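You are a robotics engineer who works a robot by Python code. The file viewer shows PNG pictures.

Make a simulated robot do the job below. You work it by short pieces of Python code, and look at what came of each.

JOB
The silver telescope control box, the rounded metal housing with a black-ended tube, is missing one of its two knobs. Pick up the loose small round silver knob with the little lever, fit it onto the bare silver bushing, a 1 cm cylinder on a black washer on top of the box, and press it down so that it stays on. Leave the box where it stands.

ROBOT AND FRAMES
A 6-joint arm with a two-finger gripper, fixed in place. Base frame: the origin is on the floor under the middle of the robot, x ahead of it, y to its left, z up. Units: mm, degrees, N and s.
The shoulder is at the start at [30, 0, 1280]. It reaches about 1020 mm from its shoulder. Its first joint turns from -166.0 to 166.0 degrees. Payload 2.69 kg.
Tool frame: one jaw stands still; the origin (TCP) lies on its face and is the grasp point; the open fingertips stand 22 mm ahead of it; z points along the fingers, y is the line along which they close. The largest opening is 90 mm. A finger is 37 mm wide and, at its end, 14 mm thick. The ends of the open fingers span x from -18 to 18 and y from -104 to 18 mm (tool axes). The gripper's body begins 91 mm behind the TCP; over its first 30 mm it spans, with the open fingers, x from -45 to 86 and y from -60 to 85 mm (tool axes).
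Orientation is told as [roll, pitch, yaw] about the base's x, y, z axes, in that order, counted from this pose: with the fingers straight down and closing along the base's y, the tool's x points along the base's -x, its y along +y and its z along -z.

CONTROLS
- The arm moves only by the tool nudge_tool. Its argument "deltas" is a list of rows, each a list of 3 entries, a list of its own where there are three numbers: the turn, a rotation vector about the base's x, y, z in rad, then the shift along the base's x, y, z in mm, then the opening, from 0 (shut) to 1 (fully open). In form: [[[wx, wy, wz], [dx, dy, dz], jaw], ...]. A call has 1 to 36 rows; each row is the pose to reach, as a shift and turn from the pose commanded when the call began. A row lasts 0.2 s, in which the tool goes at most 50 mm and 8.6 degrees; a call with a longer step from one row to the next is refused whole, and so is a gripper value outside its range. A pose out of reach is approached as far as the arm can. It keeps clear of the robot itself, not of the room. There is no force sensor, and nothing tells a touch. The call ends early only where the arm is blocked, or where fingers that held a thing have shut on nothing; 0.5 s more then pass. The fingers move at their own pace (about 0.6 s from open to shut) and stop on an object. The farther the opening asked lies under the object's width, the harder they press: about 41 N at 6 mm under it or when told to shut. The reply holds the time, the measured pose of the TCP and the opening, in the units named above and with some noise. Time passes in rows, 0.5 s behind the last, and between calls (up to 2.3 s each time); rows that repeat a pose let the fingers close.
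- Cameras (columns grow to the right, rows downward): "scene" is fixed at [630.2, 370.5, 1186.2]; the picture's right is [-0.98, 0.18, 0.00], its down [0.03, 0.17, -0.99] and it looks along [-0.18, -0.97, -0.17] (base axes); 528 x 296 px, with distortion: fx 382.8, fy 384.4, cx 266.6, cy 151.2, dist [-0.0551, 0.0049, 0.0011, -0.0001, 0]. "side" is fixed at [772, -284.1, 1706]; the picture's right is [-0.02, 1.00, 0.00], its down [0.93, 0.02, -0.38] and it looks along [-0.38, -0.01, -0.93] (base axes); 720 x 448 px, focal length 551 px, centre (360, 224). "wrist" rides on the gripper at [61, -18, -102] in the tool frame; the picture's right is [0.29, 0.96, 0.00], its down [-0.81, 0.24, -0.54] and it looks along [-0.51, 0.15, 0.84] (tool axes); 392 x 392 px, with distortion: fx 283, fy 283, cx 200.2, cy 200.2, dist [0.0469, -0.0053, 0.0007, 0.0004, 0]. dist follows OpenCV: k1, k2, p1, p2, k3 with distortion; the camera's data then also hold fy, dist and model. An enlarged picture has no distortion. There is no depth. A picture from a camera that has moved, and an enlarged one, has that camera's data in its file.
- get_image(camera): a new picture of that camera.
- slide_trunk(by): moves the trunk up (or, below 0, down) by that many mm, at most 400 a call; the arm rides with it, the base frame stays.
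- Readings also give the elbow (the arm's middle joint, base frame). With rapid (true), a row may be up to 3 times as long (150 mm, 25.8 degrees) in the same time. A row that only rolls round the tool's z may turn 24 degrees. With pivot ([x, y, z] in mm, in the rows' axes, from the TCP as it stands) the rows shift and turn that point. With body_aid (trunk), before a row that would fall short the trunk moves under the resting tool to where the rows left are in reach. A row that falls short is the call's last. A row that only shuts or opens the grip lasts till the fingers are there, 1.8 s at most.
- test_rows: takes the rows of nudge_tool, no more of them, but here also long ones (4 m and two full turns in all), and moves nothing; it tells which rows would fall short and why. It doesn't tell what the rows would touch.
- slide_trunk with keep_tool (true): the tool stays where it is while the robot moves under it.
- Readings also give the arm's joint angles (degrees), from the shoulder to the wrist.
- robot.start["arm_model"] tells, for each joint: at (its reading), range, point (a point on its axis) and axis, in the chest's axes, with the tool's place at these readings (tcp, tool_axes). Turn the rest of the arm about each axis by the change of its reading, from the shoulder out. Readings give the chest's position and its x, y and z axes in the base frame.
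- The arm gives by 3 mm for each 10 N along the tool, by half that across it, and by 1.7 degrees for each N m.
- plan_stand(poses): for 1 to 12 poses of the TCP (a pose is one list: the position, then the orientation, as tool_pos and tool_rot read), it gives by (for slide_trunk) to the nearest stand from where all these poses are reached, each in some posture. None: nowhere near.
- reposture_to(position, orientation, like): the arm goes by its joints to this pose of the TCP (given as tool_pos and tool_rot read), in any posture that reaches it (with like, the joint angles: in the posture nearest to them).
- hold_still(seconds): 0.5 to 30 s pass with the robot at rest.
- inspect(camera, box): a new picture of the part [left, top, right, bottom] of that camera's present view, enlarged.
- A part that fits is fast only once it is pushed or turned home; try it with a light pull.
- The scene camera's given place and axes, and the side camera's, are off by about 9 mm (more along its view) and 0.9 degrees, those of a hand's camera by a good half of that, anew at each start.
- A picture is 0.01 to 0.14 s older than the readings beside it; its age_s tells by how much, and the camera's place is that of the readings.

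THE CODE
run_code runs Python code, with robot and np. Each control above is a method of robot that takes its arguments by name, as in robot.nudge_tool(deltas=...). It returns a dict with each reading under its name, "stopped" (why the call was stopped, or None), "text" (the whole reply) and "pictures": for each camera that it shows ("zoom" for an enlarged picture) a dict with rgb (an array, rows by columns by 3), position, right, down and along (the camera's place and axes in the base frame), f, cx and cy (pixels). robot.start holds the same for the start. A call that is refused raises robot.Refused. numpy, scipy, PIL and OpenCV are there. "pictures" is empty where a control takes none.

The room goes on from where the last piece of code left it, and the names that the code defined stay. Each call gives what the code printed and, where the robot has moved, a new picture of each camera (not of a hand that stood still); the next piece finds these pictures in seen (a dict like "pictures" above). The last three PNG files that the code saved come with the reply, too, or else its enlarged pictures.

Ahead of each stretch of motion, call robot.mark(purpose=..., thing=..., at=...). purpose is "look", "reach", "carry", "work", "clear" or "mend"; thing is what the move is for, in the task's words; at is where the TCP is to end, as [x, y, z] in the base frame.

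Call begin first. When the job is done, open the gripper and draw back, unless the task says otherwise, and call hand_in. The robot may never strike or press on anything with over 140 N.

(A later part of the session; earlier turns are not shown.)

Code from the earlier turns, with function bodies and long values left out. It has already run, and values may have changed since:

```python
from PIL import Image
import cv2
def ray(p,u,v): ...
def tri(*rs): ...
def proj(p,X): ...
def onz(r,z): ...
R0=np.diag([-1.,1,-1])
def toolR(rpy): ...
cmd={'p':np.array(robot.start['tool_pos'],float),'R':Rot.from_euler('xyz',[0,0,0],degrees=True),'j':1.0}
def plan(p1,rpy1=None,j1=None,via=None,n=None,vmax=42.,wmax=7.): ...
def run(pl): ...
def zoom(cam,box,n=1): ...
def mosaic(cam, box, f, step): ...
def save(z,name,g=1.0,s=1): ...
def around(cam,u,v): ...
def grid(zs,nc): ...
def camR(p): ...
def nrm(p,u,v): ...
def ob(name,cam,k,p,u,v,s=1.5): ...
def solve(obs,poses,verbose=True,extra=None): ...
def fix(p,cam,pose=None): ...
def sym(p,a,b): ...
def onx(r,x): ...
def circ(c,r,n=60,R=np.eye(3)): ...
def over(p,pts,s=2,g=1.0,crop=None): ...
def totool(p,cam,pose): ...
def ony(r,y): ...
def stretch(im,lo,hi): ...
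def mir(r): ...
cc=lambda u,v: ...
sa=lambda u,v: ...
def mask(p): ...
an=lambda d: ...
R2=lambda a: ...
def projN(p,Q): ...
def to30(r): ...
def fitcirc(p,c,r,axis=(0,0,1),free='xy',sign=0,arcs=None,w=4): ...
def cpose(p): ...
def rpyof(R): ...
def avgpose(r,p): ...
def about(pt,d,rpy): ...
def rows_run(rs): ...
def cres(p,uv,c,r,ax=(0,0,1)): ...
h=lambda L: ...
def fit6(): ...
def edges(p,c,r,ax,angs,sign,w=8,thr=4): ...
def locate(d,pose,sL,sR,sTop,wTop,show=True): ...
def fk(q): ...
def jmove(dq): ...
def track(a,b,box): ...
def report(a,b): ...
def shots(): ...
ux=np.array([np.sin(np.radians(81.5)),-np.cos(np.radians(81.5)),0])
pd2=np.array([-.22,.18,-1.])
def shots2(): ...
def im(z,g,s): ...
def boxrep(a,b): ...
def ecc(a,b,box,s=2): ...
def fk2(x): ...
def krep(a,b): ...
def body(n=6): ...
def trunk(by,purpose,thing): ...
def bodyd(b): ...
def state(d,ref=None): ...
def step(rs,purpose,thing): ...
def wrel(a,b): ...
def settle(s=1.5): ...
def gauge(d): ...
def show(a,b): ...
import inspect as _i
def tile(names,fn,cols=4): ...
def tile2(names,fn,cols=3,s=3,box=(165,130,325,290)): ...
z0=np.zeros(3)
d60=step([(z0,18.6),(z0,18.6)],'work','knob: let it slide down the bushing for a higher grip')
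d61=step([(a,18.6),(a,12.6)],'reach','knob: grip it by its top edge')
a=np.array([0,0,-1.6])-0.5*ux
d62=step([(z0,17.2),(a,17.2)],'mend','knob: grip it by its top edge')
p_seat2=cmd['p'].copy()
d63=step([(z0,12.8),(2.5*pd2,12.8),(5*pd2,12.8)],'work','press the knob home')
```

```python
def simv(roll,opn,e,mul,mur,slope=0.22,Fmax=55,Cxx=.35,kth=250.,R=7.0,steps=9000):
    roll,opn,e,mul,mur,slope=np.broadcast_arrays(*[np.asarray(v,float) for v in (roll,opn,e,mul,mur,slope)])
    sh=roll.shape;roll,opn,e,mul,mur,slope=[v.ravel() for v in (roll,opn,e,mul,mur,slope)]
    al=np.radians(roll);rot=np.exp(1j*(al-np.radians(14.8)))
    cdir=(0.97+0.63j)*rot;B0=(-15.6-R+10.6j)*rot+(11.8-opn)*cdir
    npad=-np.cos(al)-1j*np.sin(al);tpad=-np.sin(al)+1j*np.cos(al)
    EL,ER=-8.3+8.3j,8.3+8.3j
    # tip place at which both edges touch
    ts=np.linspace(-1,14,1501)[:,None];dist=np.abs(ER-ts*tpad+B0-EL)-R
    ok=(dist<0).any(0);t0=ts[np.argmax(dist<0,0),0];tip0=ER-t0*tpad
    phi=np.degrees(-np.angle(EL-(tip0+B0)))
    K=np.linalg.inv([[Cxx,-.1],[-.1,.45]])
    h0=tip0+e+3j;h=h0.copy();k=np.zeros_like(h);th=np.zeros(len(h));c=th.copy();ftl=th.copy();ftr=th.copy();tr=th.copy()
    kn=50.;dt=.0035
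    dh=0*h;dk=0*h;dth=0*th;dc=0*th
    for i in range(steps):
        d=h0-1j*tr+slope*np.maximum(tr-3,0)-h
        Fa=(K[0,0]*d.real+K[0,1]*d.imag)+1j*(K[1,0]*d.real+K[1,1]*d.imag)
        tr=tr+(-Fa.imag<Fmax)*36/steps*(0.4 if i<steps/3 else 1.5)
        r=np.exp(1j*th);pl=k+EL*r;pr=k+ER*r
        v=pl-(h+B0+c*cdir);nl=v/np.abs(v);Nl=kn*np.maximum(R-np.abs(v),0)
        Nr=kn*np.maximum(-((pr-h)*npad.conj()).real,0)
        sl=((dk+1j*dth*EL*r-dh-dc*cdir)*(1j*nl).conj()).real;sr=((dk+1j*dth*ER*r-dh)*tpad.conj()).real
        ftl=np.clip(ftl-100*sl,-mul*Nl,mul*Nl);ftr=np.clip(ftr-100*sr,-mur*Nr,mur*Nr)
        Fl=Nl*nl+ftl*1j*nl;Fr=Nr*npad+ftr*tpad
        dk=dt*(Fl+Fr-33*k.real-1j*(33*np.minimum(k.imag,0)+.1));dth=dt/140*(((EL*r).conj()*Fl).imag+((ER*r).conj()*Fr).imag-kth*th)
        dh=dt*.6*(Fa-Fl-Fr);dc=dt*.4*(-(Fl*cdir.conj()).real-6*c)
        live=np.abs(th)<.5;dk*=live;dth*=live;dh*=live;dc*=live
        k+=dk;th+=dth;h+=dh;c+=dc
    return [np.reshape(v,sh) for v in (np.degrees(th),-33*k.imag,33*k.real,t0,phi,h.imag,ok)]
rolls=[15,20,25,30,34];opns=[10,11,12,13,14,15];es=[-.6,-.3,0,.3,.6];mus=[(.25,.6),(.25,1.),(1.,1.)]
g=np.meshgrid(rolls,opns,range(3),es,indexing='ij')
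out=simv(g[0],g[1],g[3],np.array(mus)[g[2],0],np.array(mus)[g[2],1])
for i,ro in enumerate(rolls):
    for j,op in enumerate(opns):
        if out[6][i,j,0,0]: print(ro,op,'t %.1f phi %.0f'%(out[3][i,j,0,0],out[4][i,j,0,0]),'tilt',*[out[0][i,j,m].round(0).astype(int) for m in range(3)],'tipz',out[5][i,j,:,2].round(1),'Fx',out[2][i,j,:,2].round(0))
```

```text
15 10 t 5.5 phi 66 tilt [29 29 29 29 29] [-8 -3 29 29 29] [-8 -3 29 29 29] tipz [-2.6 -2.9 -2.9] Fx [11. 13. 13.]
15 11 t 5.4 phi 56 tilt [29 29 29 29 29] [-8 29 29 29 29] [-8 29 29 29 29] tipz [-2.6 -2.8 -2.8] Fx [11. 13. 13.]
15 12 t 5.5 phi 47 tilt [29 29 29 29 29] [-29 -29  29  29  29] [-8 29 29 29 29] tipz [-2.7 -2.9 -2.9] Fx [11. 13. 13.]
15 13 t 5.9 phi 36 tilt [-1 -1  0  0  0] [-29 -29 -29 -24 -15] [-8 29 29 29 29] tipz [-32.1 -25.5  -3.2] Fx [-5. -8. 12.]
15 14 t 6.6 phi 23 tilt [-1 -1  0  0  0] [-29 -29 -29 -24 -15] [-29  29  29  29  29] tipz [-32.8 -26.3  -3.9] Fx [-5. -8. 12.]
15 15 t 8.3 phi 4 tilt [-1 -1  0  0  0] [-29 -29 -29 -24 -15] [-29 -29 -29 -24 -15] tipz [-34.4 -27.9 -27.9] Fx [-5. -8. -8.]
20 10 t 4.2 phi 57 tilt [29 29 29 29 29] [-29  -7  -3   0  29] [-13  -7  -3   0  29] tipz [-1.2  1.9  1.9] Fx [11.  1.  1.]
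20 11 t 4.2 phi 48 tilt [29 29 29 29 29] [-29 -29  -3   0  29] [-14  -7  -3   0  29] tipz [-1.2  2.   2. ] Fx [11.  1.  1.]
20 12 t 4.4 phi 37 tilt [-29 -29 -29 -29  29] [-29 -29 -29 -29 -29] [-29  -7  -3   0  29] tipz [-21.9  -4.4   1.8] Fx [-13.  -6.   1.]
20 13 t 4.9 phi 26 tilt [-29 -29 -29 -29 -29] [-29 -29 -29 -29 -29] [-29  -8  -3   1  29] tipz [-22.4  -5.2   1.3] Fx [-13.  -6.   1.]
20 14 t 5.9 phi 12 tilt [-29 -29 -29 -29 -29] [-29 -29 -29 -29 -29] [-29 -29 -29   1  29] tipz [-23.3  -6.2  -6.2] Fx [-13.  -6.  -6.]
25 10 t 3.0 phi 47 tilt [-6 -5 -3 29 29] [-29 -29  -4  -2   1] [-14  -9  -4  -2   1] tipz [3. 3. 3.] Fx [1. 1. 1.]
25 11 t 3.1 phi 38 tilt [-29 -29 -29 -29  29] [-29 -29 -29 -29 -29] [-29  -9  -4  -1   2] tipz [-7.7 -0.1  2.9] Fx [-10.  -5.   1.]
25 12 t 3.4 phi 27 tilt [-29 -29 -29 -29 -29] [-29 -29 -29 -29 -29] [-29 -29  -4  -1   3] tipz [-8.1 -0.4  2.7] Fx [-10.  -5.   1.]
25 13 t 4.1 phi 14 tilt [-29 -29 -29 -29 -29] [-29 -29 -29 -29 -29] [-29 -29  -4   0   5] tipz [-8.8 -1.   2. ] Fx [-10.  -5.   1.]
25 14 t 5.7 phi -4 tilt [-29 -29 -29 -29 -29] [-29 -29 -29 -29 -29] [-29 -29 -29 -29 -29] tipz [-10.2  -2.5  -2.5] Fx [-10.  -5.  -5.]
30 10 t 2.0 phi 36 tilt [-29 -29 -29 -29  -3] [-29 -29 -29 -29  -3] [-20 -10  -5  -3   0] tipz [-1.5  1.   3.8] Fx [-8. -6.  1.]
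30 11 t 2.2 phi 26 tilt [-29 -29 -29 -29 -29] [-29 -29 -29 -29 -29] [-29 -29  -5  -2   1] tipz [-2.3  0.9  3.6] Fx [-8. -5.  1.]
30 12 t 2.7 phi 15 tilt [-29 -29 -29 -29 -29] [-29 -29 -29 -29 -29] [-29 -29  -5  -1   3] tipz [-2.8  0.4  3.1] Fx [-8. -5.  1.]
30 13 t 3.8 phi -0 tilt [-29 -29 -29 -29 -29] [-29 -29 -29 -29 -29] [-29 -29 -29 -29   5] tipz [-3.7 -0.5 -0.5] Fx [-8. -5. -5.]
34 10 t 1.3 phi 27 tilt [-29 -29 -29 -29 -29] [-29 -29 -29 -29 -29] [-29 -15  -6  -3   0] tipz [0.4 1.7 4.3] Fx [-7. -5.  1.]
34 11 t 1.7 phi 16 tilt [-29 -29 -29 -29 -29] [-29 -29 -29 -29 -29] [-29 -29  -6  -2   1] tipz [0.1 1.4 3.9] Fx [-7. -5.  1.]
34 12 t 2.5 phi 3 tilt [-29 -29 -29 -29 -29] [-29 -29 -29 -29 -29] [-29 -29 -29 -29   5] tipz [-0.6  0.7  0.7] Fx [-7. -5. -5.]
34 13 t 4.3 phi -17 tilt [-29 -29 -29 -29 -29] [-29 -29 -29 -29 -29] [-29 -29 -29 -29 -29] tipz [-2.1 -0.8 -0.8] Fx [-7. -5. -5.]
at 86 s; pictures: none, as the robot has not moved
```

```python
src=_i.getsource(simv).replace('def simv','def simv2').replace('kn=50.','kn=30.').replace('-6*c','-13*c').replace('100*s','70*s').replace('dt=.0035','dt=.005')
exec(src)
rolls=[24,27,30,33];opns=[8,9,10,11];es=[-.8,-.4,0,.4,.8];mus=[.33,.42,.55]
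g=np.meshgrid(rolls,opns,mus,es,indexing='ij')
out=simv2(g[0],g[1],g[3],g[2],g[2],Fmax=50)
for i,ro in enumerate(rolls):
    for j,op in enumerate(opns):
        if out[6][i,j,0,0]: print(ro,op,'t %.1f phi %.0f'%(out[3][i,j,0,0],out[4][i,j,0,0]),'tilt',*[out[0][i,j,m].round(0).astype(int) for m in range(3)],'tipz',out[5][i,j,:,2].round(1),'Fx',out[2][i,j,:,2].round(0),out[1][i,j,1,2].round())
sl=[0,.1,.15,.22,.3,.35,.45]
for ro,op in((30,9.5),(33,9)):
    g=np.meshgrid(sl,es,indexing='ij');o=simv2(ro,op,g[1],.4,.4,slope=g[0],Fmax=50);print(ro,op);print(o[0].round(0));print(o[2][:,2].round(1))
```

```text
24 8 t 3.7 phi 68 tilt [29 29 29 29 29] [29 29 29 29 29] [29 29 29 29 29] tipz [-0.7 -0.8 -1.1] Fx [ 4.  8. 10.] 15.0
24 9 t 3.3 phi 59 tilt [29 29 29 29 29] [29 29 29 29 29] [29 29 29 29 29] tipz [-0.2 -0.4 -0.8] Fx [ 8.  9. 10.] 21.0
24 10 t 3.2 phi 49 tilt [29 29 29 29 29] [29 29 29 29 29] [29 29 29 29 29] tipz [-0.2 -0.4 -0.6] Fx [ 9. 10. 10.] 23.0
24 11 t 3.3 phi 40 tilt [29 29 29 29 29] [29 29 29 29 29] [29 29 29 29 29] tipz [-0.3 -0.4 -0.6] Fx [ 9.  9. 10.] 23.0
27 8 t 2.9 phi 62 tilt [29 29 29 29 29] [29 29 29 29 29] [ 0  6 29 29 29] tipz [ 0.2 -0.1 -0.6] Fx [6. 8. 9.] 23.0
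27 9 t 2.6 phi 52 tilt [29 29 29 29 29] [29 29 29 29 29] [ 1 29 29 29 29] tipz [ 0.5  0.2 -0.3] Fx [ 8.  9. 10.] 28.0
27 10 t 2.6 phi 43 tilt [29 29 29 29 29] [29 29 29 29 29] [ 3 29 29 29 29] tipz [ 0.4  0.2 -0.2] Fx [ 9.  9. 10.] 29.0
27 11 t 2.7 phi 33 tilt [29 29 29 29 29] [29 29 29 29 29] [-29  29  29  29  29] tipz [ 0.3  0.1 -0.2] Fx [ 9.  9. 10.] 28.0
30 8 t 2.1 phi 55 tilt [29 29 29 29 29] [ 4 29 29 29 29] [-6 -2  1 29 29] tipz [0.8 0.5 3.4] Fx [6. 7. 2.] 35.0
30 9 t 2.0 phi 46 tilt [29 29 29 29 29] [29 29 29 29 29] [-5 -2  2 29 29] tipz [1.1 0.5 3.4] Fx [8. 9. 2.] 39.0
30 10 t 2.0 phi 36 tilt [29 29 29 29 29] [29 29 29 29 29] [-29  -1   4  29  29] tipz [0.9 0.6 3.4] Fx [9. 9. 3.] 37.0
30 11 t 2.2 phi 26 tilt [-29 -29 -29 -29 -29] [-29 -29 -29 -29 -29] [-29 -29 -29  29  29] tipz [-10.7  -7.1  -3.8] Fx [-15. -12.  -9.] 15.0
33 8 t 1.4 phi 48 tilt [ 4 29 29 29 29] [-3 -1  2 29 29] [-29  -5  -2   2  11] tipz [1.3 3.9 4.1] Fx [5. 2. 1.] 50.0
33 9 t 1.3 phi 39 tilt [15 29 29 29 29] [-29   0   3  29  29] [-29 -29  -2   4  29] tipz [1.3 3.9 4.2] Fx [8. 2. 1.] 50.0
33 10 t 1.4 phi 29 tilt [-29 -29 -29 -29 -29] [-29 -29 -29 -29  29] [-29 -29 -29   5  29] tipz [-6.  -3.7 -1.3] Fx [-13. -10.  -8.] 15.0
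33 11 t 1.8 phi 19 tilt [-29 -29 -29 -29 -29] [-29 -29 -29 -29 -29] [-29 -29 -29 -29 -29] tipz [-6.3 -4.  -1.6] Fx [-13. -10.  -7.] 15.0
30 9.5
[[-29.  29.  29.  29.  29.]
 [ 29.  29.  29.  29.  29.]
 [ 29.  29.  29.  29.  29.]
 [ 29.  29.  29.  29.  29.]
 [ 29.  29.  29.  29.  29.]
 [ 29.  29.  29.  29.  29.]
 [ 29.  29.  29.  29.  29.]]
[-4.9  1.3  4.4  9.  14.4 17.9 25.4]
33 9
[[-29. -29. -29.  29.  29.]
 [-29. -29.   6.  29.  29.]
 [-29.   1.   5.  29.  29.]
 [-29.   1.   5.  29.  29.]
 [ -1.   1.   4.  29.  29.]
 [ -1.   1.   4.  29.  29.]
 [ -1.   0.   3.  29.  29.]]
[-14.4  -5.1  -1.9   2.7   8.1  11.6  18.9]
at 86 s; pictures: none, as the robot has not moved
```

```python
G=dict(globals())
for n in ['r13','r14','r21','r22','r29','r30','r31','r32']:
    r=G[n];print(n,r['tool_pos'],r['tool_rot'],r['opening'],r['joint angles'],r['chest axes'][2])
for n in ['d39','d40','d50','d51','d52','d55','d62','d63']:
    r=G[n]['r'];print(n,r['tool_pos'],r['tool_rot'],r['opening'],r['joint angles'],r['chest axes'][2])
from scipy.ndimage import gaussian_filter1d as gf
def vedge(d,u0,u1,v0,v1,sign):
    A=np.asarray(d['S2']['rgb'],float).mean(2)**.7
    out=[]
    for u in range(u0,u1):
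        g=gf(A[:,u],1.0,order=1)*sign;i=v0+np.argmax(g[v0:v1]);a,b,c=g[i-1:i+2];out.append(i+.5*(a-c)/(a-2*b+c))
    return np.median(out)
for n in ['d13','d14','d15','d21','d22','d23','d24','d25','d29','d30','d31','d32','d33','d34','d39','d40','d41','d45b','d51','d53','d55','d60','d62','d63']:
    d=G[n];lens=vedge(d,215,235,270,292,-1);bot=vedge(d,246,256,238,254,-1)
    print(n,'lens %.2f'%lens,'bottom %.2f'%bot,'rel mm %.2f'%((bot-lens)/6.75))
print(robot.start['arm_model'])
```

```text
r13 [533.4, -315.0, 986.4] [14.4, -0.2, 81.3] 18.0 [30.1, 56.8, 0.0, 80.6, -6.0, 56.0, -107.4] [0.0035, -0.0018, 1.0]
r14 [534.3, -314.5, 981.1] [14.1, 0.1, 81.3] 18.0 [29.9, 57.6, 0.0, 80.0, -6.2, 55.7, -107.1] [0.0021, -0.0012, 1.0]
r21 [533.3, -315.6, 987.7] [14.0, 0.0, 81.3] 18.1 [30.0, 56.7, 0.0, 80.6, -6.2, 55.8, -107.3] [0.0034, -0.0018, 1.0]
r22 [534.8, -315.4, 981.7] [13.8, 0.5, 81.5] 18.1 [29.8, 57.6, 0.0, 80.0, -6.6, 55.1, -106.8] [0.0011, -0.0006, 1.0]
r29 [522.9, -314.5, 973.8] [13.9, 0.0, 81.5] 15.1 [30.5, 56.4, 0.0, 82.9, -6.5, 53.6, -107.5] [0.0026, -0.0014, 1.0]
r30 [522.5, -315.1, 973.0] [14.0, 0.0, 81.5] 15.1 [30.5, 56.8, 0.0, 82.4, -6.4, 53.9, -107.6] [0.0012, -0.0009, 1.0]
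r31 [533.9, -316.3, 985.1] [14.4, -0.1, 81.6] 18.6 [30.1, 56.4, 0.0, 80.5, -6.1, 56.4, -107.6] [0.0035, -0.0017, 1.0]
r32 [533.3, -316.5, 981.1] [13.7, 0.3, 81.5] 18.6 [30.0, 57.1, 0.0, 80.0, -6.4, 55.7, -107.3] [0.0006, -0.0004, 1.0]
d39 [522.1, -315.3, 974.2] [13.9, 0.0, 81.4] 15.6 [30.6, 56.1, 0.0, 83.2, -6.4, 53.7, -107.7] [0.0034, -0.0016, 1.0]
d40 [520.8, -316.1, 974.7] [13.9, -0.1, 81.4] 16.0 [30.7, 56.2, 0.0, 83.0, -6.4, 53.7, -107.8] [0.0031, -0.0014, 1.0]
d50 [523.8, -314.3, 978.0] [15.0, 0.0, 81.5] 14.7 [30.3, 56.3, 0.0, 82.1, -6.6, 55.5, -107.3] [0.0034, -0.0018, 1.0]
d51 [524.2, -314.8, 974.5] [14.6, 0.1, 81.5] 14.7 [30.3, 56.6, 0.0, 82.2, -6.7, 54.7, -107.2] [0.0028, -0.0015, 1.0]
d52 [523.9, -315.5, 972.7] [14.5, 0.1, 81.5] 14.7 [30.2, 56.9, 0.0, 81.9, -6.6, 54.8, -107.2] [0.0016, -0.001, 1.0]
d55 [526.2, -313.9, 973.9] [14.8, 0.0, 81.4] 15.2 [30.1, 56.7, 0.0, 81.9, -6.6, 55.2, -107.2] [0.0034, -0.0018, 1.0]
d62 [525.4, -313.8, 975.8] [15.1, -0.1, 81.3] 16.8 [30.2, 56.8, 0.0, 81.6, -6.5, 55.6, -107.3] [0.0033, -0.0017, 1.0]
d63 [525.9, -313.3, 977.0] [14.1, -0.1, 81.6] 12.5 [30.3, 56.4, 0.0, 82.3, -6.3, 54.5, -107.5] [0.0032, -0.0014, 1.0]
d13 lens 278.04 bottom 245.16 rel mm -4.87
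d14 lens 278.20 bottom 248.86 rel mm -4.35
d15 lens 278.20 bottom 244.54 rel mm -4.99
d21 lens 277.18 bottom 244.18 rel mm -4.89
d22 lens 281.38 bottom 249.34 rel mm -4.75
d23 lens 277.75 bottom 245.11 rel mm -4.84
d24 lens 277.90 bottom 244.28 rel mm -4.98
d25 lens 276.39 bottom 242.06 rel mm -5.09
d29 lens 275.26 bottom 244.67 rel mm -4.53
d30 lens 275.13 bottom 243.82 rel mm -4.64
d31 lens 274.94 bottom 242.14 rel mm -4.86
d32 lens 276.12 bottom 247.14 rel mm -4.29
d33 lens 275.12 bottom 242.18 rel mm -4.88
d34 lens 275.13 bottom 243.47 rel mm -4.69
d39 lens 274.93 bottom 243.11 rel mm -4.71
d40 lens 274.68 bottom 241.28 rel mm -4.95
d41 lens 276.09 bottom 239.98 rel mm -5.35
d45b lens 275.98 bottom 243.23 rel mm -4.85
d51 lens 275.41 bottom 245.13 rel mm -4.49
d53 lens 275.07 bottom 245.41 rel mm -4.39
d55 lens 277.78 bottom 239.81 rel mm -5.63
d60 lens 275.30 bottom 241.59 rel mm -4.99
d62 lens 275.36 bottom 241.85 rel mm -4.96
d63 lens 275.51 bottom 239.41 rel mm -5.35
{'at': [50.82, 33.19, 0.0, 95.0, 0.0, 51.7, -50.81], 'range': [[-164.0, 164.0], [-84.0, 118.0], [0.0, 0.0], [2.0, 147.0], [-164.0, 164.0], [-115.0, 115.0], [-172.0, 172.0]], 'point': [[27.5, 2.6, -172.4], [27.1, 3.0, 0.7], [69.0, -48.4, 102.8], [187.6, -194.0, 319.3], [262.6, -286.1, 276.7], [389.4, -441.5, 120.0], [389.6, -441.8, 50.0]], 'axis': [[0.0023, -0.0023, -1.0], [0.7751, 0.6318, 0.0003], [0.0, 0.0, 0.0], [0.7751, 0.6318, 0.0003], [0.498, -0.6106, -0.6158], [0.7752, 0.6318, 0.0003], [0.0035, -0.0037, -1.0]], 'slides': [False, False, False, False, False, False, False], 'tcp': [390.2, -442.4, -118.0], 'tool_axes': [[-1.0, 0.0002, -0.0035], [0.0002, 1.0, -0.0037], [0.0035, -0.0037, -1.0]]}
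at 86 s; pictures: none, as the robot has not moved
```

```python
def tile3(names,fn,cols=2,s=4,box=(165,140,325,290),g=.5):
    ims=[]
    for n in names:
        a=im(G[n]['S2'],g,s)[box[1]*s:box[3]*s,box[0]*s:box[2]*s].copy()
        cv2.putText(a,n,(5,18),cv2.FONT_HERSHEY_SIMPLEX,.6,(255,0,0),2)
        for v in range(box[1],box[3],10): a[(v-box[1])*s,::8]=(255,0,0)
        ims.append(a)
    while len(ims)%cols: ims.append(ims[0]*0)
    Image.fromarray(np.vstack([np.hstack(ims[i:i+cols]) for i in range(0,len(ims),cols)])).save(fn)
tile3(['d60','d63','d39','d40'],'a.png');tile3(['d29','d30','d31','d32'],'b.png')
```

```text
at 86 s; pictures: a.png, b.png
```

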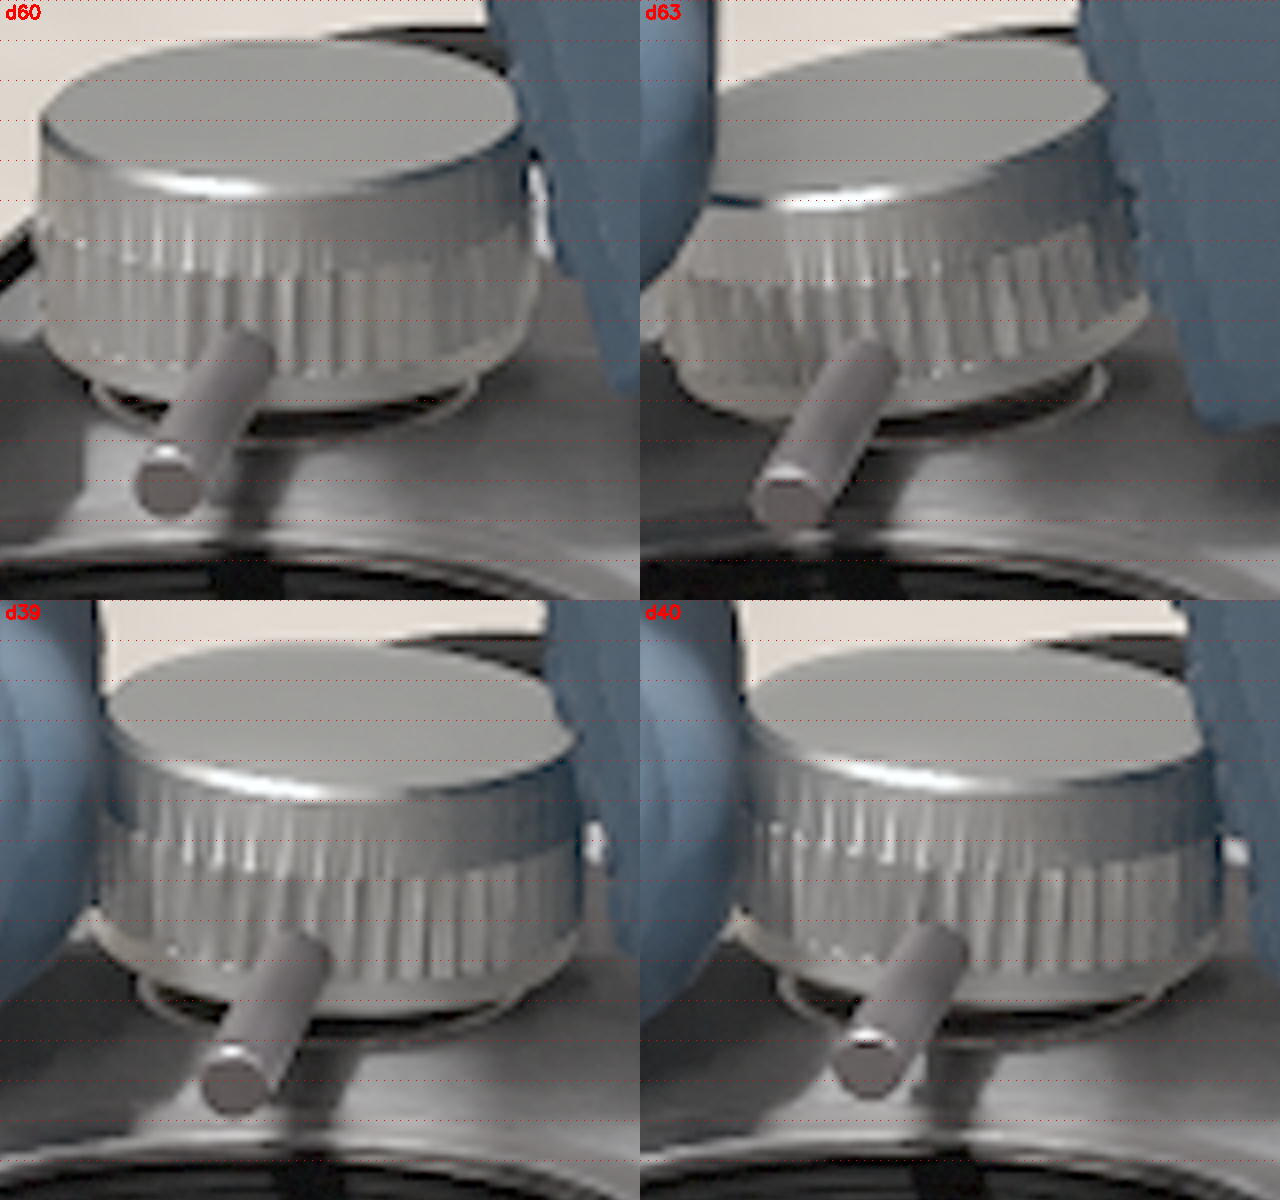

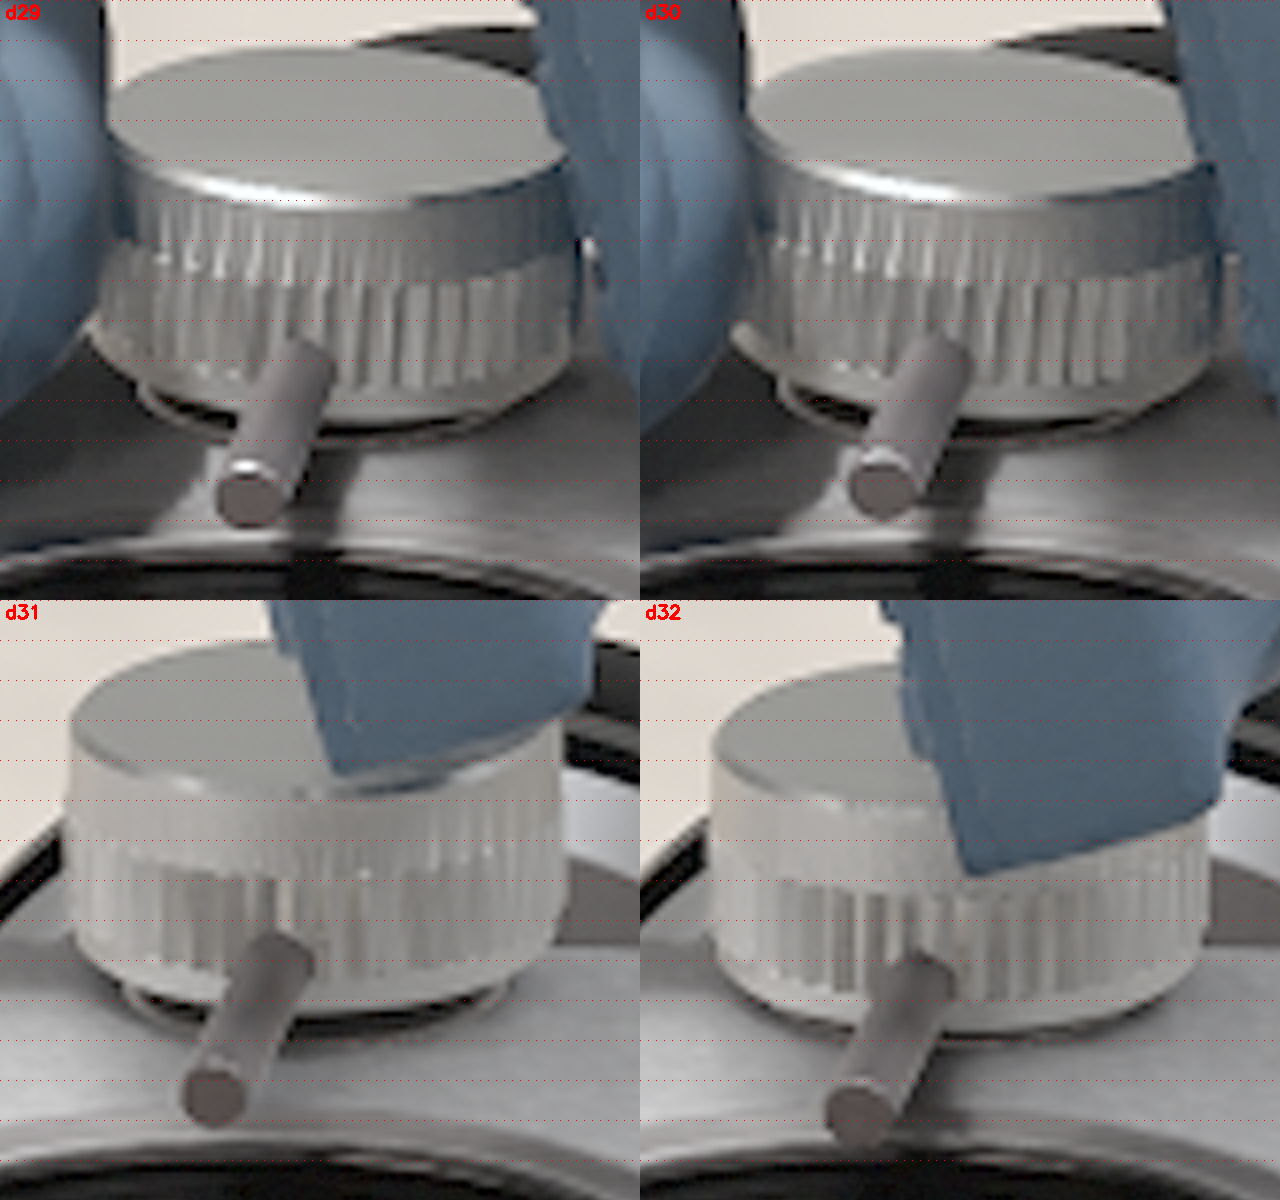

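```python
def tilew(names,fn,cols=4,key='W'):
    ims=[]
    for n in names:
        a=im(G[n][key],.6,1).copy()
        cv2.putText(a,n,(5,18),cv2.FONT_HERSHEY_SIMPLEX,.6,(255,0,0),2)
        for v in range(0,392,40): a[v,::8]=(255,0,0);a[::8,v]=(255,0,0)
        ims.append(a)
    while len(ims)%cols: ims.append(ims[0]*0)
    Image.fromarray(np.vstack([np.hstack(ims[i:i+cols]) for i in range(0,len(ims),cols)])).save(fn)
tilew(['d28b','d29','d30','d38','d39','d40','d49b','d50','d51','d53','d57','d62'],'a.png')
for n in ['r9','r10','r11','r12','r16','r20','r24','r25','r26','r34','r35']:
    if n in G: r=G[n];print(n,r['tool_pos'],r['tool_rot'],r['opening'],r['joint angles'],r['chest axes'][2])
save(zoom('wrist',[0,100,300,392],2),'b.png',.6,2);save(zoom('scene',[200,130,300,230],2),'c.png',.6,2)
```

```text
r9 [523.7, -314.2, 982.8] [17.6, -0.8, 81.3] 14.9 [30.1, 58.1, 0.0, 79.2, -6.6, 59.4, -107.3] [0.0035, -0.0018, 1.0]
r10 [523.4, -313.0, 976.2] [17.6, -0.8, 81.3] 14.9 [30.1, 58.6, 0.0, 79.3, -6.6, 58.9, -107.2] [0.0035, -0.0018, 1.0]
r11 [523.4, -313.5, 975.7] [17.9, -0.8, 81.3] 11.8 [30.1, 59.0, 0.0, 78.6, -6.6, 59.4, -107.3] [0.0028, -0.0012, 1.0]
r12 [525.2, -313.9, 976.9] [17.7, -0.9, 81.3] 13.7 [30.2, 58.7, 0.0, 78.9, -6.5, 59.2, -107.5] [0.0034, -0.0018, 1.0]
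r16 [524.0, -312.9, 978.7] [14.0, 0.0, 81.5] 14.7 [30.4, 56.4, 0.0, 83.0, -6.3, 53.7, -107.4] [0.0035, -0.0019, 1.0]
r20 [524.7, -312.9, 977.5] [17.1, 0.1, 81.4] 14.7 [29.8, 58.1, 0.0, 80.3, -7.3, 57.4, -106.4] [0.0035, -0.0019, 1.0]
r24 [523.2, -314.1, 974.2] [14.0, 0.1, 81.5] 15.1 [30.4, 56.8, 0.0, 83.0, -6.5, 53.2, -107.4] [0.0034, -0.0019, 1.0]
r25 [522.6, -315.0, 974.2] [14.1, -0.1, 81.5] 15.1 [30.6, 56.8, 0.0, 83.0, -6.4, 53.3, -107.6] [0.0035, -0.0018, 1.0]
r26 [522.6, -314.4, 976.3] [14.0, 0.0, 81.5] 15.1 [30.5, 56.7, 0.0, 83.0, -6.4, 53.4, -107.5] [0.0034, -0.0018, 1.0]
r34 [521.8, -315.9, 973.8] [14.0, 0.0, 81.4] 15.6 [30.5, 56.3, 0.0, 82.9, -6.4, 53.7, -107.7] [0.0032, -0.0018, 1.0]
r35 [522.3, -315.1, 976.5] [14.0, -0.1, 81.4] 15.6 [30.6, 56.0, 0.0, 83.1, -6.4, 53.9, -107.7] [0.0034, -0.0018, 1.0]
at 86 s; pictures: a.png, b.png, c.png
```

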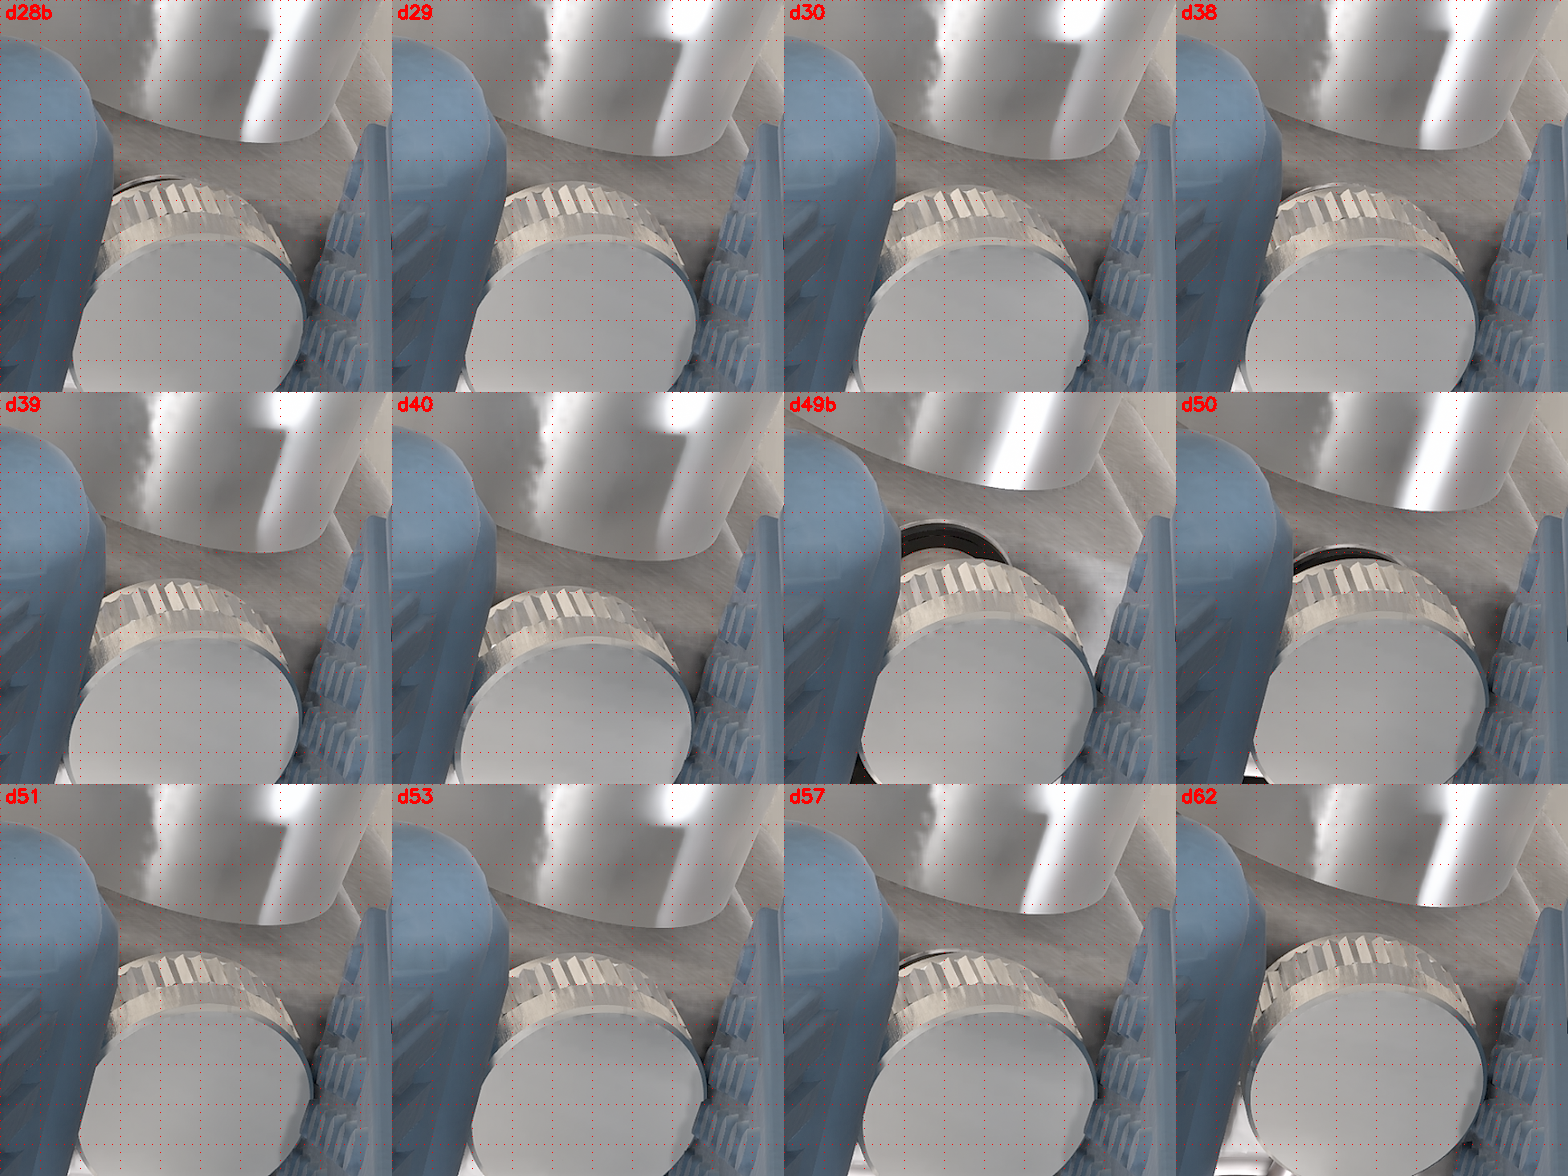

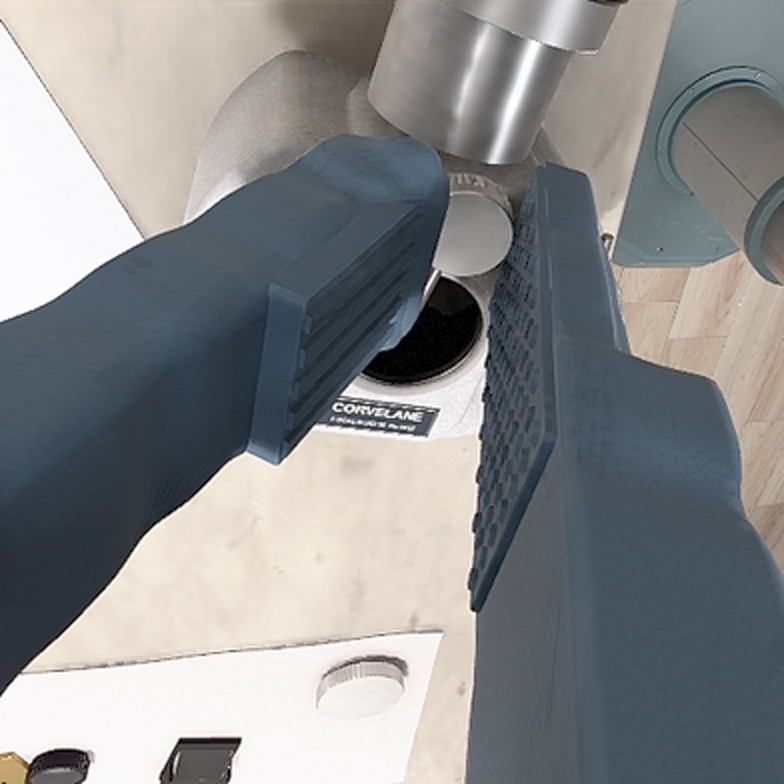

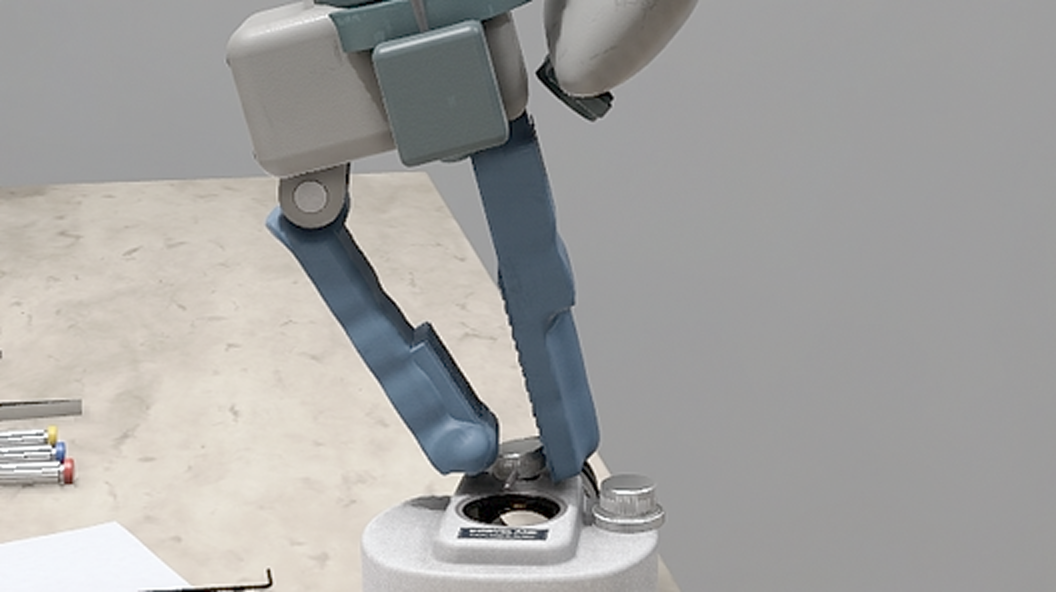

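```python
from scipy.spatial.transform import Rotation as Rot
from scipy.optimize import least_squares
AM=robot.start['arm_model']
def fk2(q,r=None):
    r=r or d63['r'];C=np.array(r['chest axes']).T;c0=np.array(r['chest position'])
    Rm=np.eye(3);t=np.zeros(3);P=[];A=[]
    for i in range(7):
        a=np.array(AM['axis'][i]);p=np.array(AM['point'][i])
        P.append(C@(Rm@p+t)+c0);A.append(C@Rm@a)
        if np.linalg.norm(a)<.5: continue
        Ri=Rot.from_rotvec(a/np.linalg.norm(a)*np.radians(q[i]-AM['at'][i])).as_matrix()
        t=Rm@(p-Ri@p)+t;Rm=Rm@Ri
    return C@(Rm@np.array(AM['tcp'])+t)+c0,C@Rm@np.array(AM['tool_axes']).T,np.array(P),np.array(A)
q0=np.array(d63['r']['joint angles']);p,Rm,P,A=fk2(q0);print(p,Rm.round(3),P.round())
def ik2(p,Rm,qs):
    def f(x):
        q=np.insert(x,2,0);pp,RR,_,_=fk2(q);return np.r_[pp-p,300*Rot.from_matrix(RR@Rm.T).as_rotvec()]
    s=least_squares(f,np.delete(qs,2));return np.insert(s.x,2,0),s.cost
def Rh(az,down=6):
    z=np.array([np.cos(np.radians(az))*np.cos(np.radians(down)),np.sin(np.radians(az))*np.cos(np.radians(down)),-np.sin(np.radians(down))])
    y=np.cross(z,[0,0,1]);y/=np.linalg.norm(y);return np.c_[np.cross(y,z),y,z]
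for az in [-98,-75,-55,-32,-8,15,40,60,75]:
    RR=Rh(az);pt=np.array([528.5,-316,977.])
    for s in ([30,56,0,82,-80,80,-60],[30,56,0,82,80,80,-170],[30,56,0,82,0,-60,0]):
        q,c=ik2(pt,RR,np.array(s,float));_,_,P,A=fk2(q)
        tq=[np.cross(pt-P[i],[0,0,50])@A[i]/1000 for i in (4,5)]
        print(az,q.round(),round(c,2),'rot',np.degrees(Rot.from_matrix(RR@Rm.T).magnitude()).round(),'tq',np.round(tq,1))
zw=zoom('wrist',[0,100,300,392],1)
Wp=np.array([61,-18,-102.]);Wr=np.array([[.29,.96,0],[-.81,.24,-.54],[-.51,.15,.84]])
r=d63['r'];Rt=Rot.from_euler('xyz',r['tool_rot'],degrees=True).as_matrix()@np.diag([-1,1,-1]);
def wray(z,u,v):
    d=np.array(z['along'])+(u-z['cx'])/z['f']*np.array(z['right'])+(v-z['cy'])/z['f']*np.array(z['down'])
    return Rt.T@(np.array(z['position'])-r['tool_pos']),Rt.T@d
for u,v in [(537,167),(547,432),(475,610),(542,300)]:
    o,d=wray(zw,u/2,v/2);print((u,v),o.round(1),(o-d*(o[1]-.8)/d[1]).round(1))
```

```text
[ 523.63340028 -311.00807717  978.92450491] [[-0.149 -0.959 -0.24 ]
 [-0.989  0.144  0.035]
 [ 0.001  0.243 -0.97 ]] [[  31.    2. 1101.]
 [  31.    2. 1274.]
 [ 119.  -49. 1341.]
 [ 342. -180. 1465.]
 [ 436. -235. 1401.]
 [ 581. -319. 1210.]
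 [ 564. -317. 1142.]]
-98 [  9.  73.   0.  91. -89.  84. -15.] 0.0 rot 85.0 tq [-3.1 11.4]
-98 [   9.   73.    0.   91.   91.  -84. -195.] 0.0 rot 85.0 tq [ -3.1 -11.4]
-98 [  9.  73.   0.  91.  91. -84. 165.] 0.0 rot 85.0 tq [ -3.1 -11.4]
-75 [  12.   70.    0.  108. -116.   83.   -1.] 0.0 rot 90.0 tq [-0.3 11.8]
-75 [  12.   70.    0.  108.   64.  -83. -181.] 0.0 rot 90.0 tq [ -0.3 -11.8]
-75 [ 12.  70.   0. 108.  64. -83. 179.] 0.0 rot 90.0 tq [ -0.3 -11.8]
-55 [  19.   70.    0.  118. -144.   90.    5.] 0.0 rot 98.0 tq [ 1.  11.8]
-55 [  19.   70.    0.  118.   36.  -90. -175.] 0.0 rot 98.0 tq [  1.  -11.8]
-55 [ 19.  70.   0. 118.  36. -90. 185.] 0.0 rot 98.0 tq [  1.  -11.8]
-32 [  33.   70.    0.  122. -181.   96.   -0.] 0.0 rot 110.0 tq [-0.  11.8]
-32 [  33.   70.    0.  122.   -1.  -96. -180.] 0.0 rot 110.0 tq [ -0.  -11.8]
-32 [ 33.  70.   0. 122.  -1. -96. 180.] 0.0 rot 110.0 tq [ -0.  -11.8]
-8 [  47.   70.    0.  117. -219.   89.   -4.] 0.0 rot 125.0 tq [-0.9 11.8]
-8 [  47.   70.    0.  117.  141.   89. -364.] 0.0 rot 125.0 tq [-0.9 11.8]
-8 [  47.   70.    0.  117.  -39.  -89. -184.] 0.0 rot 125.0 tq [ -0.9 -11.8]
15 [  55.   70.    0.  105. -250.   83.    4.] 0.0 rot 141.0 tq [ 0.9 11.8]
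15 [  55.   70.    0.  105.  110.   83. -356.] 0.0 rot 141.0 tq [ 0.9 11.8]
15 [  55.   70.    0.  105.  -70.  -83. -176.] 0.0 rot 141.0 tq [  0.9 -11.8]
40 [  56.   75.    0.   85. -278.   86.   20.] 0.0 rot 159.0 tq [ 4.  11.1]
40 [  56.   75.    0.   85.   82.   86. -340.] 0.0 rot 159.0 tq [ 4.  11.1]
40 [  56.   75.    0.   85.  -98.  -86. -160.] 0.0 rot 159.0 tq [  4.  -11.1]
60 [  54.   82.    0.   65. -114.  -98. -150.] 0.0 rot 173.0 tq [  5.9 -10.2]
60 [  54.   82.    0.   65.   66.   98. -330.] 0.0 rot 173.0 tq [ 5.9 10.2]
60 [  54.   82.    0.   65. -114.  -98. -150.] 0.0 rot 173.0 tq [  5.9 -10.2]
75 [  51.  122.    0.  -22. -104.  236. -106.] 0.0 rot 175.0 tq [ 9.4 -3.3]
75 [  51.   89.    0.   46.   59.  110. -323.] 0.0 rot 175.0 tq [6.7 9.4]
75 [  51.   89.    0.   46. -121. -110. -143.] 0.0 rot 175.0 tq [ 6.7 -9.4]
(537, 167) [  60.9  -18.4 -101.4] [ 6.8  0.8 25.2]
(547, 432) [  60.9  -18.4 -101.4] [  6.3   0.8 -42.2]
(475, 610) [  60.9  -18.4 -101.4] [-23.9   0.8 -44.1]
(542, 300) [  60.9  -18.4 -101.4] [  6.4   0.8 -17.3]
at 86 s; pictures: 1975_zoom.png
```

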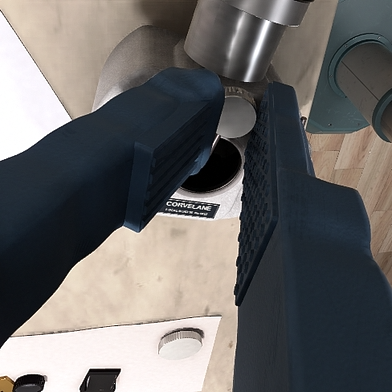

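```python
from scipy.spatial.transform import Slerp
KN=np.array([528.9,-316.0,960.9])      # knob top centre
RH=Rh(30,0);KT=np.array([-14.,-6.3,-21.])
p_h=KN+[0,0,16]-RH@KT
Rc=cmd['R'].as_matrix()@R0
pa=p_seat2+[0,0,24]
qa,_=ik2(pa+[0,0,30],Rc,q0);qb,_=ik2(p_h+[0,0,30],RH,np.array([56,73,0,95,95,85,12.]));print(qa.round(),qb.round())
ss=np.linspace(0,1,301)
def qs(s):
    q=qa+(qb-qa)*s;q[6]=qa[6]+(qb[6]-qa[6])*(1-(1-s)**1.5);return q
Rs=Rot.from_matrix([fk2(qs(s))[1] for s in ss])
ang=np.r_[0,np.cumsum(np.degrees((Rs[1:]*Rs[:-1].inv()).magnitude()))];print(ang[-1])
n=32;v=np.minimum(1,np.minimum(np.arange(1,n+1),np.arange(n,0,-1))/4.);cs=np.cumsum(v)/v.sum();print('deg/row',ang[-1]/v.sum())
Rp=Slerp(ang/ang[-1],Rs)(np.minimum(cs,1))
way=[(cmd['p']-3*pd2,Rc,12.8),(p_seat2+[0,0,3],Rc,12.8),(p_seat2+[0,0,12],Rc,12.8),(pa,Rc,12.8)]
for i,c in enumerate(cs):
    u=(i+1)/n;way.append((pa+(p_h-pa)*c+[0,0,42*(1-abs(2*u-1)**3)],Rp[i].as_matrix() if i<n-1 else RH,12.8 if i<12 else 0))
rows=[];wp=np.zeros(3)
for p,Rm_,j in way:
    w=Rot.from_matrix(Rm_@Rc.T).as_rotvec()
    if np.linalg.norm(w)>1e-6:
        w2=w-2*np.pi*w/np.linalg.norm(w)
        if np.linalg.norm(w2-wp)<np.linalg.norm(w-wp): w=w2
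    wp=w;rows.append([[float(a) for a in w],[float(a) for a in p-cmd['p']],j/90])
body_=np.array([[x,y,z] for x in (-45,20,90) for y in (-62,10,88) for z in (-88,-125,-165)]+[[60*np.cos(a),60*np.sin(a),z] for a in np.arange(0,6.3,.5) for z in (-200,-240,-290)])
fing=np.array([[x,y,z] for x in(-18.5,18.5) for y,z in((0,22),(18,22),(-40,12),(-55,-57),(18,-80))])
q=q0.copy()
for p,Rm_,j in way[::3]+way[-1:]:
    q,c=ik2(p,Rm_,q);B=body_@Rm_.T+p;F=fing@Rm_.T+p;i=B[:,2].argmin()
    print(p.round(),q.round(),'body low',B[i].round(),'fingers low %.0f'%F[:,2].min())
print(robot.test_rows(deltas=rows)['text'])
```

```text
[  30.   52.    0.   82.   -6.   60. -108.] [54. 71.  0. 94. 96. 88. 15.]
220.20111795491633
deg/row 7.5931419984453905
[ 525. -315.  973.] [  30.   58.    0.   81.   -7.   56. -108.] body low [ 613. -282. 1042.] fingers low 951
[ 525. -315.  999.] [  30.   55.    0.   81.   -6.   58. -108.] body low [ 613. -283. 1068.] fingers low 977
[ 526. -315. 1018.] [  32.   55.    0.   78.   -2.   63. -101.] body low [ 575. -430. 1082.] fingers low 995
[ 529. -314. 1029.] [ 35.  57.   0.  73.   6.  71. -86.] body low [ 534. -444. 1084.] fingers low 1003
[ 532. -314. 1035.] [ 37.  60.   0.  68.  13.  78. -70.] body low [ 493. -441. 1081.] fingers low 1005
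[ 534. -314. 1037.] [ 40.  63.   0.  64.  21.  84. -53.] body low [ 592. -410. 1067.] fingers low 1002
[ 537. -313. 1037.] [ 43.  65.   0.  63.  30.  88. -36.] body low [ 561. -427. 1047.] fingers low 998
[ 539. -313. 1036.] [ 46.  67.   0.  64.  39.  89. -20.] body low [ 526. -428. 1027.] fingers low 994
[ 542. -312. 1034.] [49. 68.  0. 67. 49. 89. -6.] body low [ 492. -415. 1009.] fingers low 993
[ 545. -312. 1029.] [52. 69.  0. 73. 61. 88.  6.] body low [ 464. -388.  993.] fingers low 992
[ 547. -311. 1020.] [54. 70.  0. 81. 74. 87. 14.] body low [ 446. -352.  978.] fingers low 991
[ 550. -311. 1005.] [54. 73.  0. 89. 90. 88. 16.] body low [ 390. -435.  954.] fingers low 984
[ 550. -311.  991.] [54. 75.  0. 91. 96. 89. 14.] body low [ 381. -418.  932.] fingers low 972
every row is in reach
at 86 s; pictures: scene, wrist, side
```

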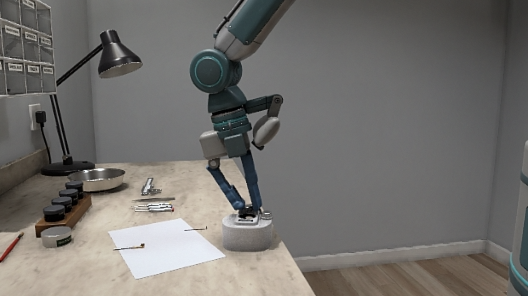

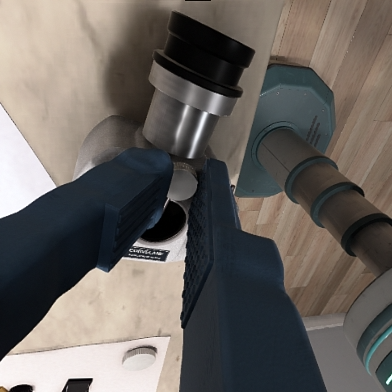

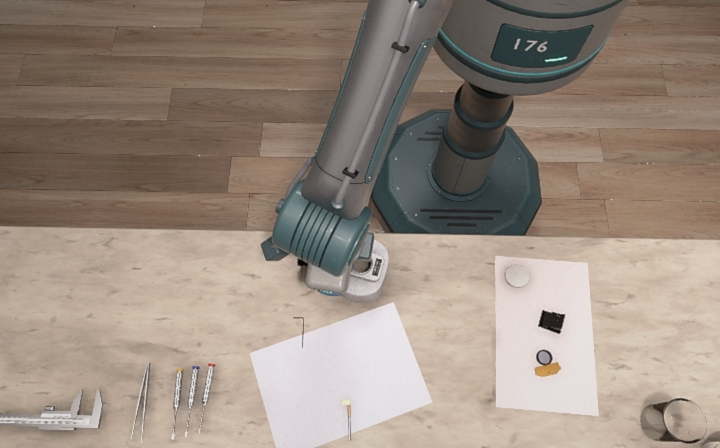

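```python
pod=np.array([[x,y,z] for x in np.linspace(-45,90,6) for y in np.linspace(-62,88,7) for z in (-88,-105,-125,-165)]+[[x,125,z] for x in (-30,20,90) for z in (-120,-170,-220)]+[[120,y,z] for y in (-50,20) for z in (-100,-170)])
lo=np.array([485,-400,890]);hi=np.array([585,-235,955])
for p,Rm_,j in way[4::2]+way[-1:]:
    B=np.vstack([pod,body_])@Rm_.T+p;dd=np.linalg.norm(np.maximum(0,np.maximum(lo-B,B-hi)),axis=1);print(round(dd.min()),round(B[:,2].min()),end=' | ')
for i in range(1,16): rows[i][2]=16.5/90
robot.mark(purpose='reach',thing='knob: level hand over it, to press on its rim',at=[float(v) for v in p_h])
r64=run((rows,{'p':p_h.copy(),'R':Rot.from_matrix(RH@R0.T),'j':0.}))
d64=shots();d64['r']=r64
save(zoom('scene',[215,170,295,230],3),'a.png',.7,2);d64['w']=zoom('wrist',[120,150,320,350],3);save(d64['w'],'b.png',.6,2);d64['T']=zoom('side',[280,215,400,300],3);save(d64['T'],'c.png',.8,1.5)
```

```text
120 1075 | 128 1082 | 132 1084 | 131 1083 | 127 1081 | 119 1073 | 107 1061 | 96 1047 | 84 1034 | 71 1021 | 56 1009 | 45 998 | 43 988 | 35 978 | 19 967 | 0 942 | 0 932 | t: 93.6
tool_pos: [551.1, -310.9, 992.0]
tool_rot: [3.4, 89.9, -146.4]
opening: 0.0
joint angles: [53.9, 73.8, 0.0, 92.2, 95.7, 88.5, 13.7]
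elbow: [264.8, -323.6, 1346.1]
joints allow a turn about the tool's z of: [150.0, -180.0]
trunk travel left (down, up): [-342.0, 198.0]
chest position: [3.3, -3.5, 1274.5]
chest axes: [[1.0, 0.0, -0.0025], [0.0, 1.0, 0.0026], [0.0025, -0.0026, 1.0]]
stopped None cmd [ 550.24 -310.96  990.9 ]
at 94 s; pictures: scene, wrist, side, a.png, b.png, c.png
```

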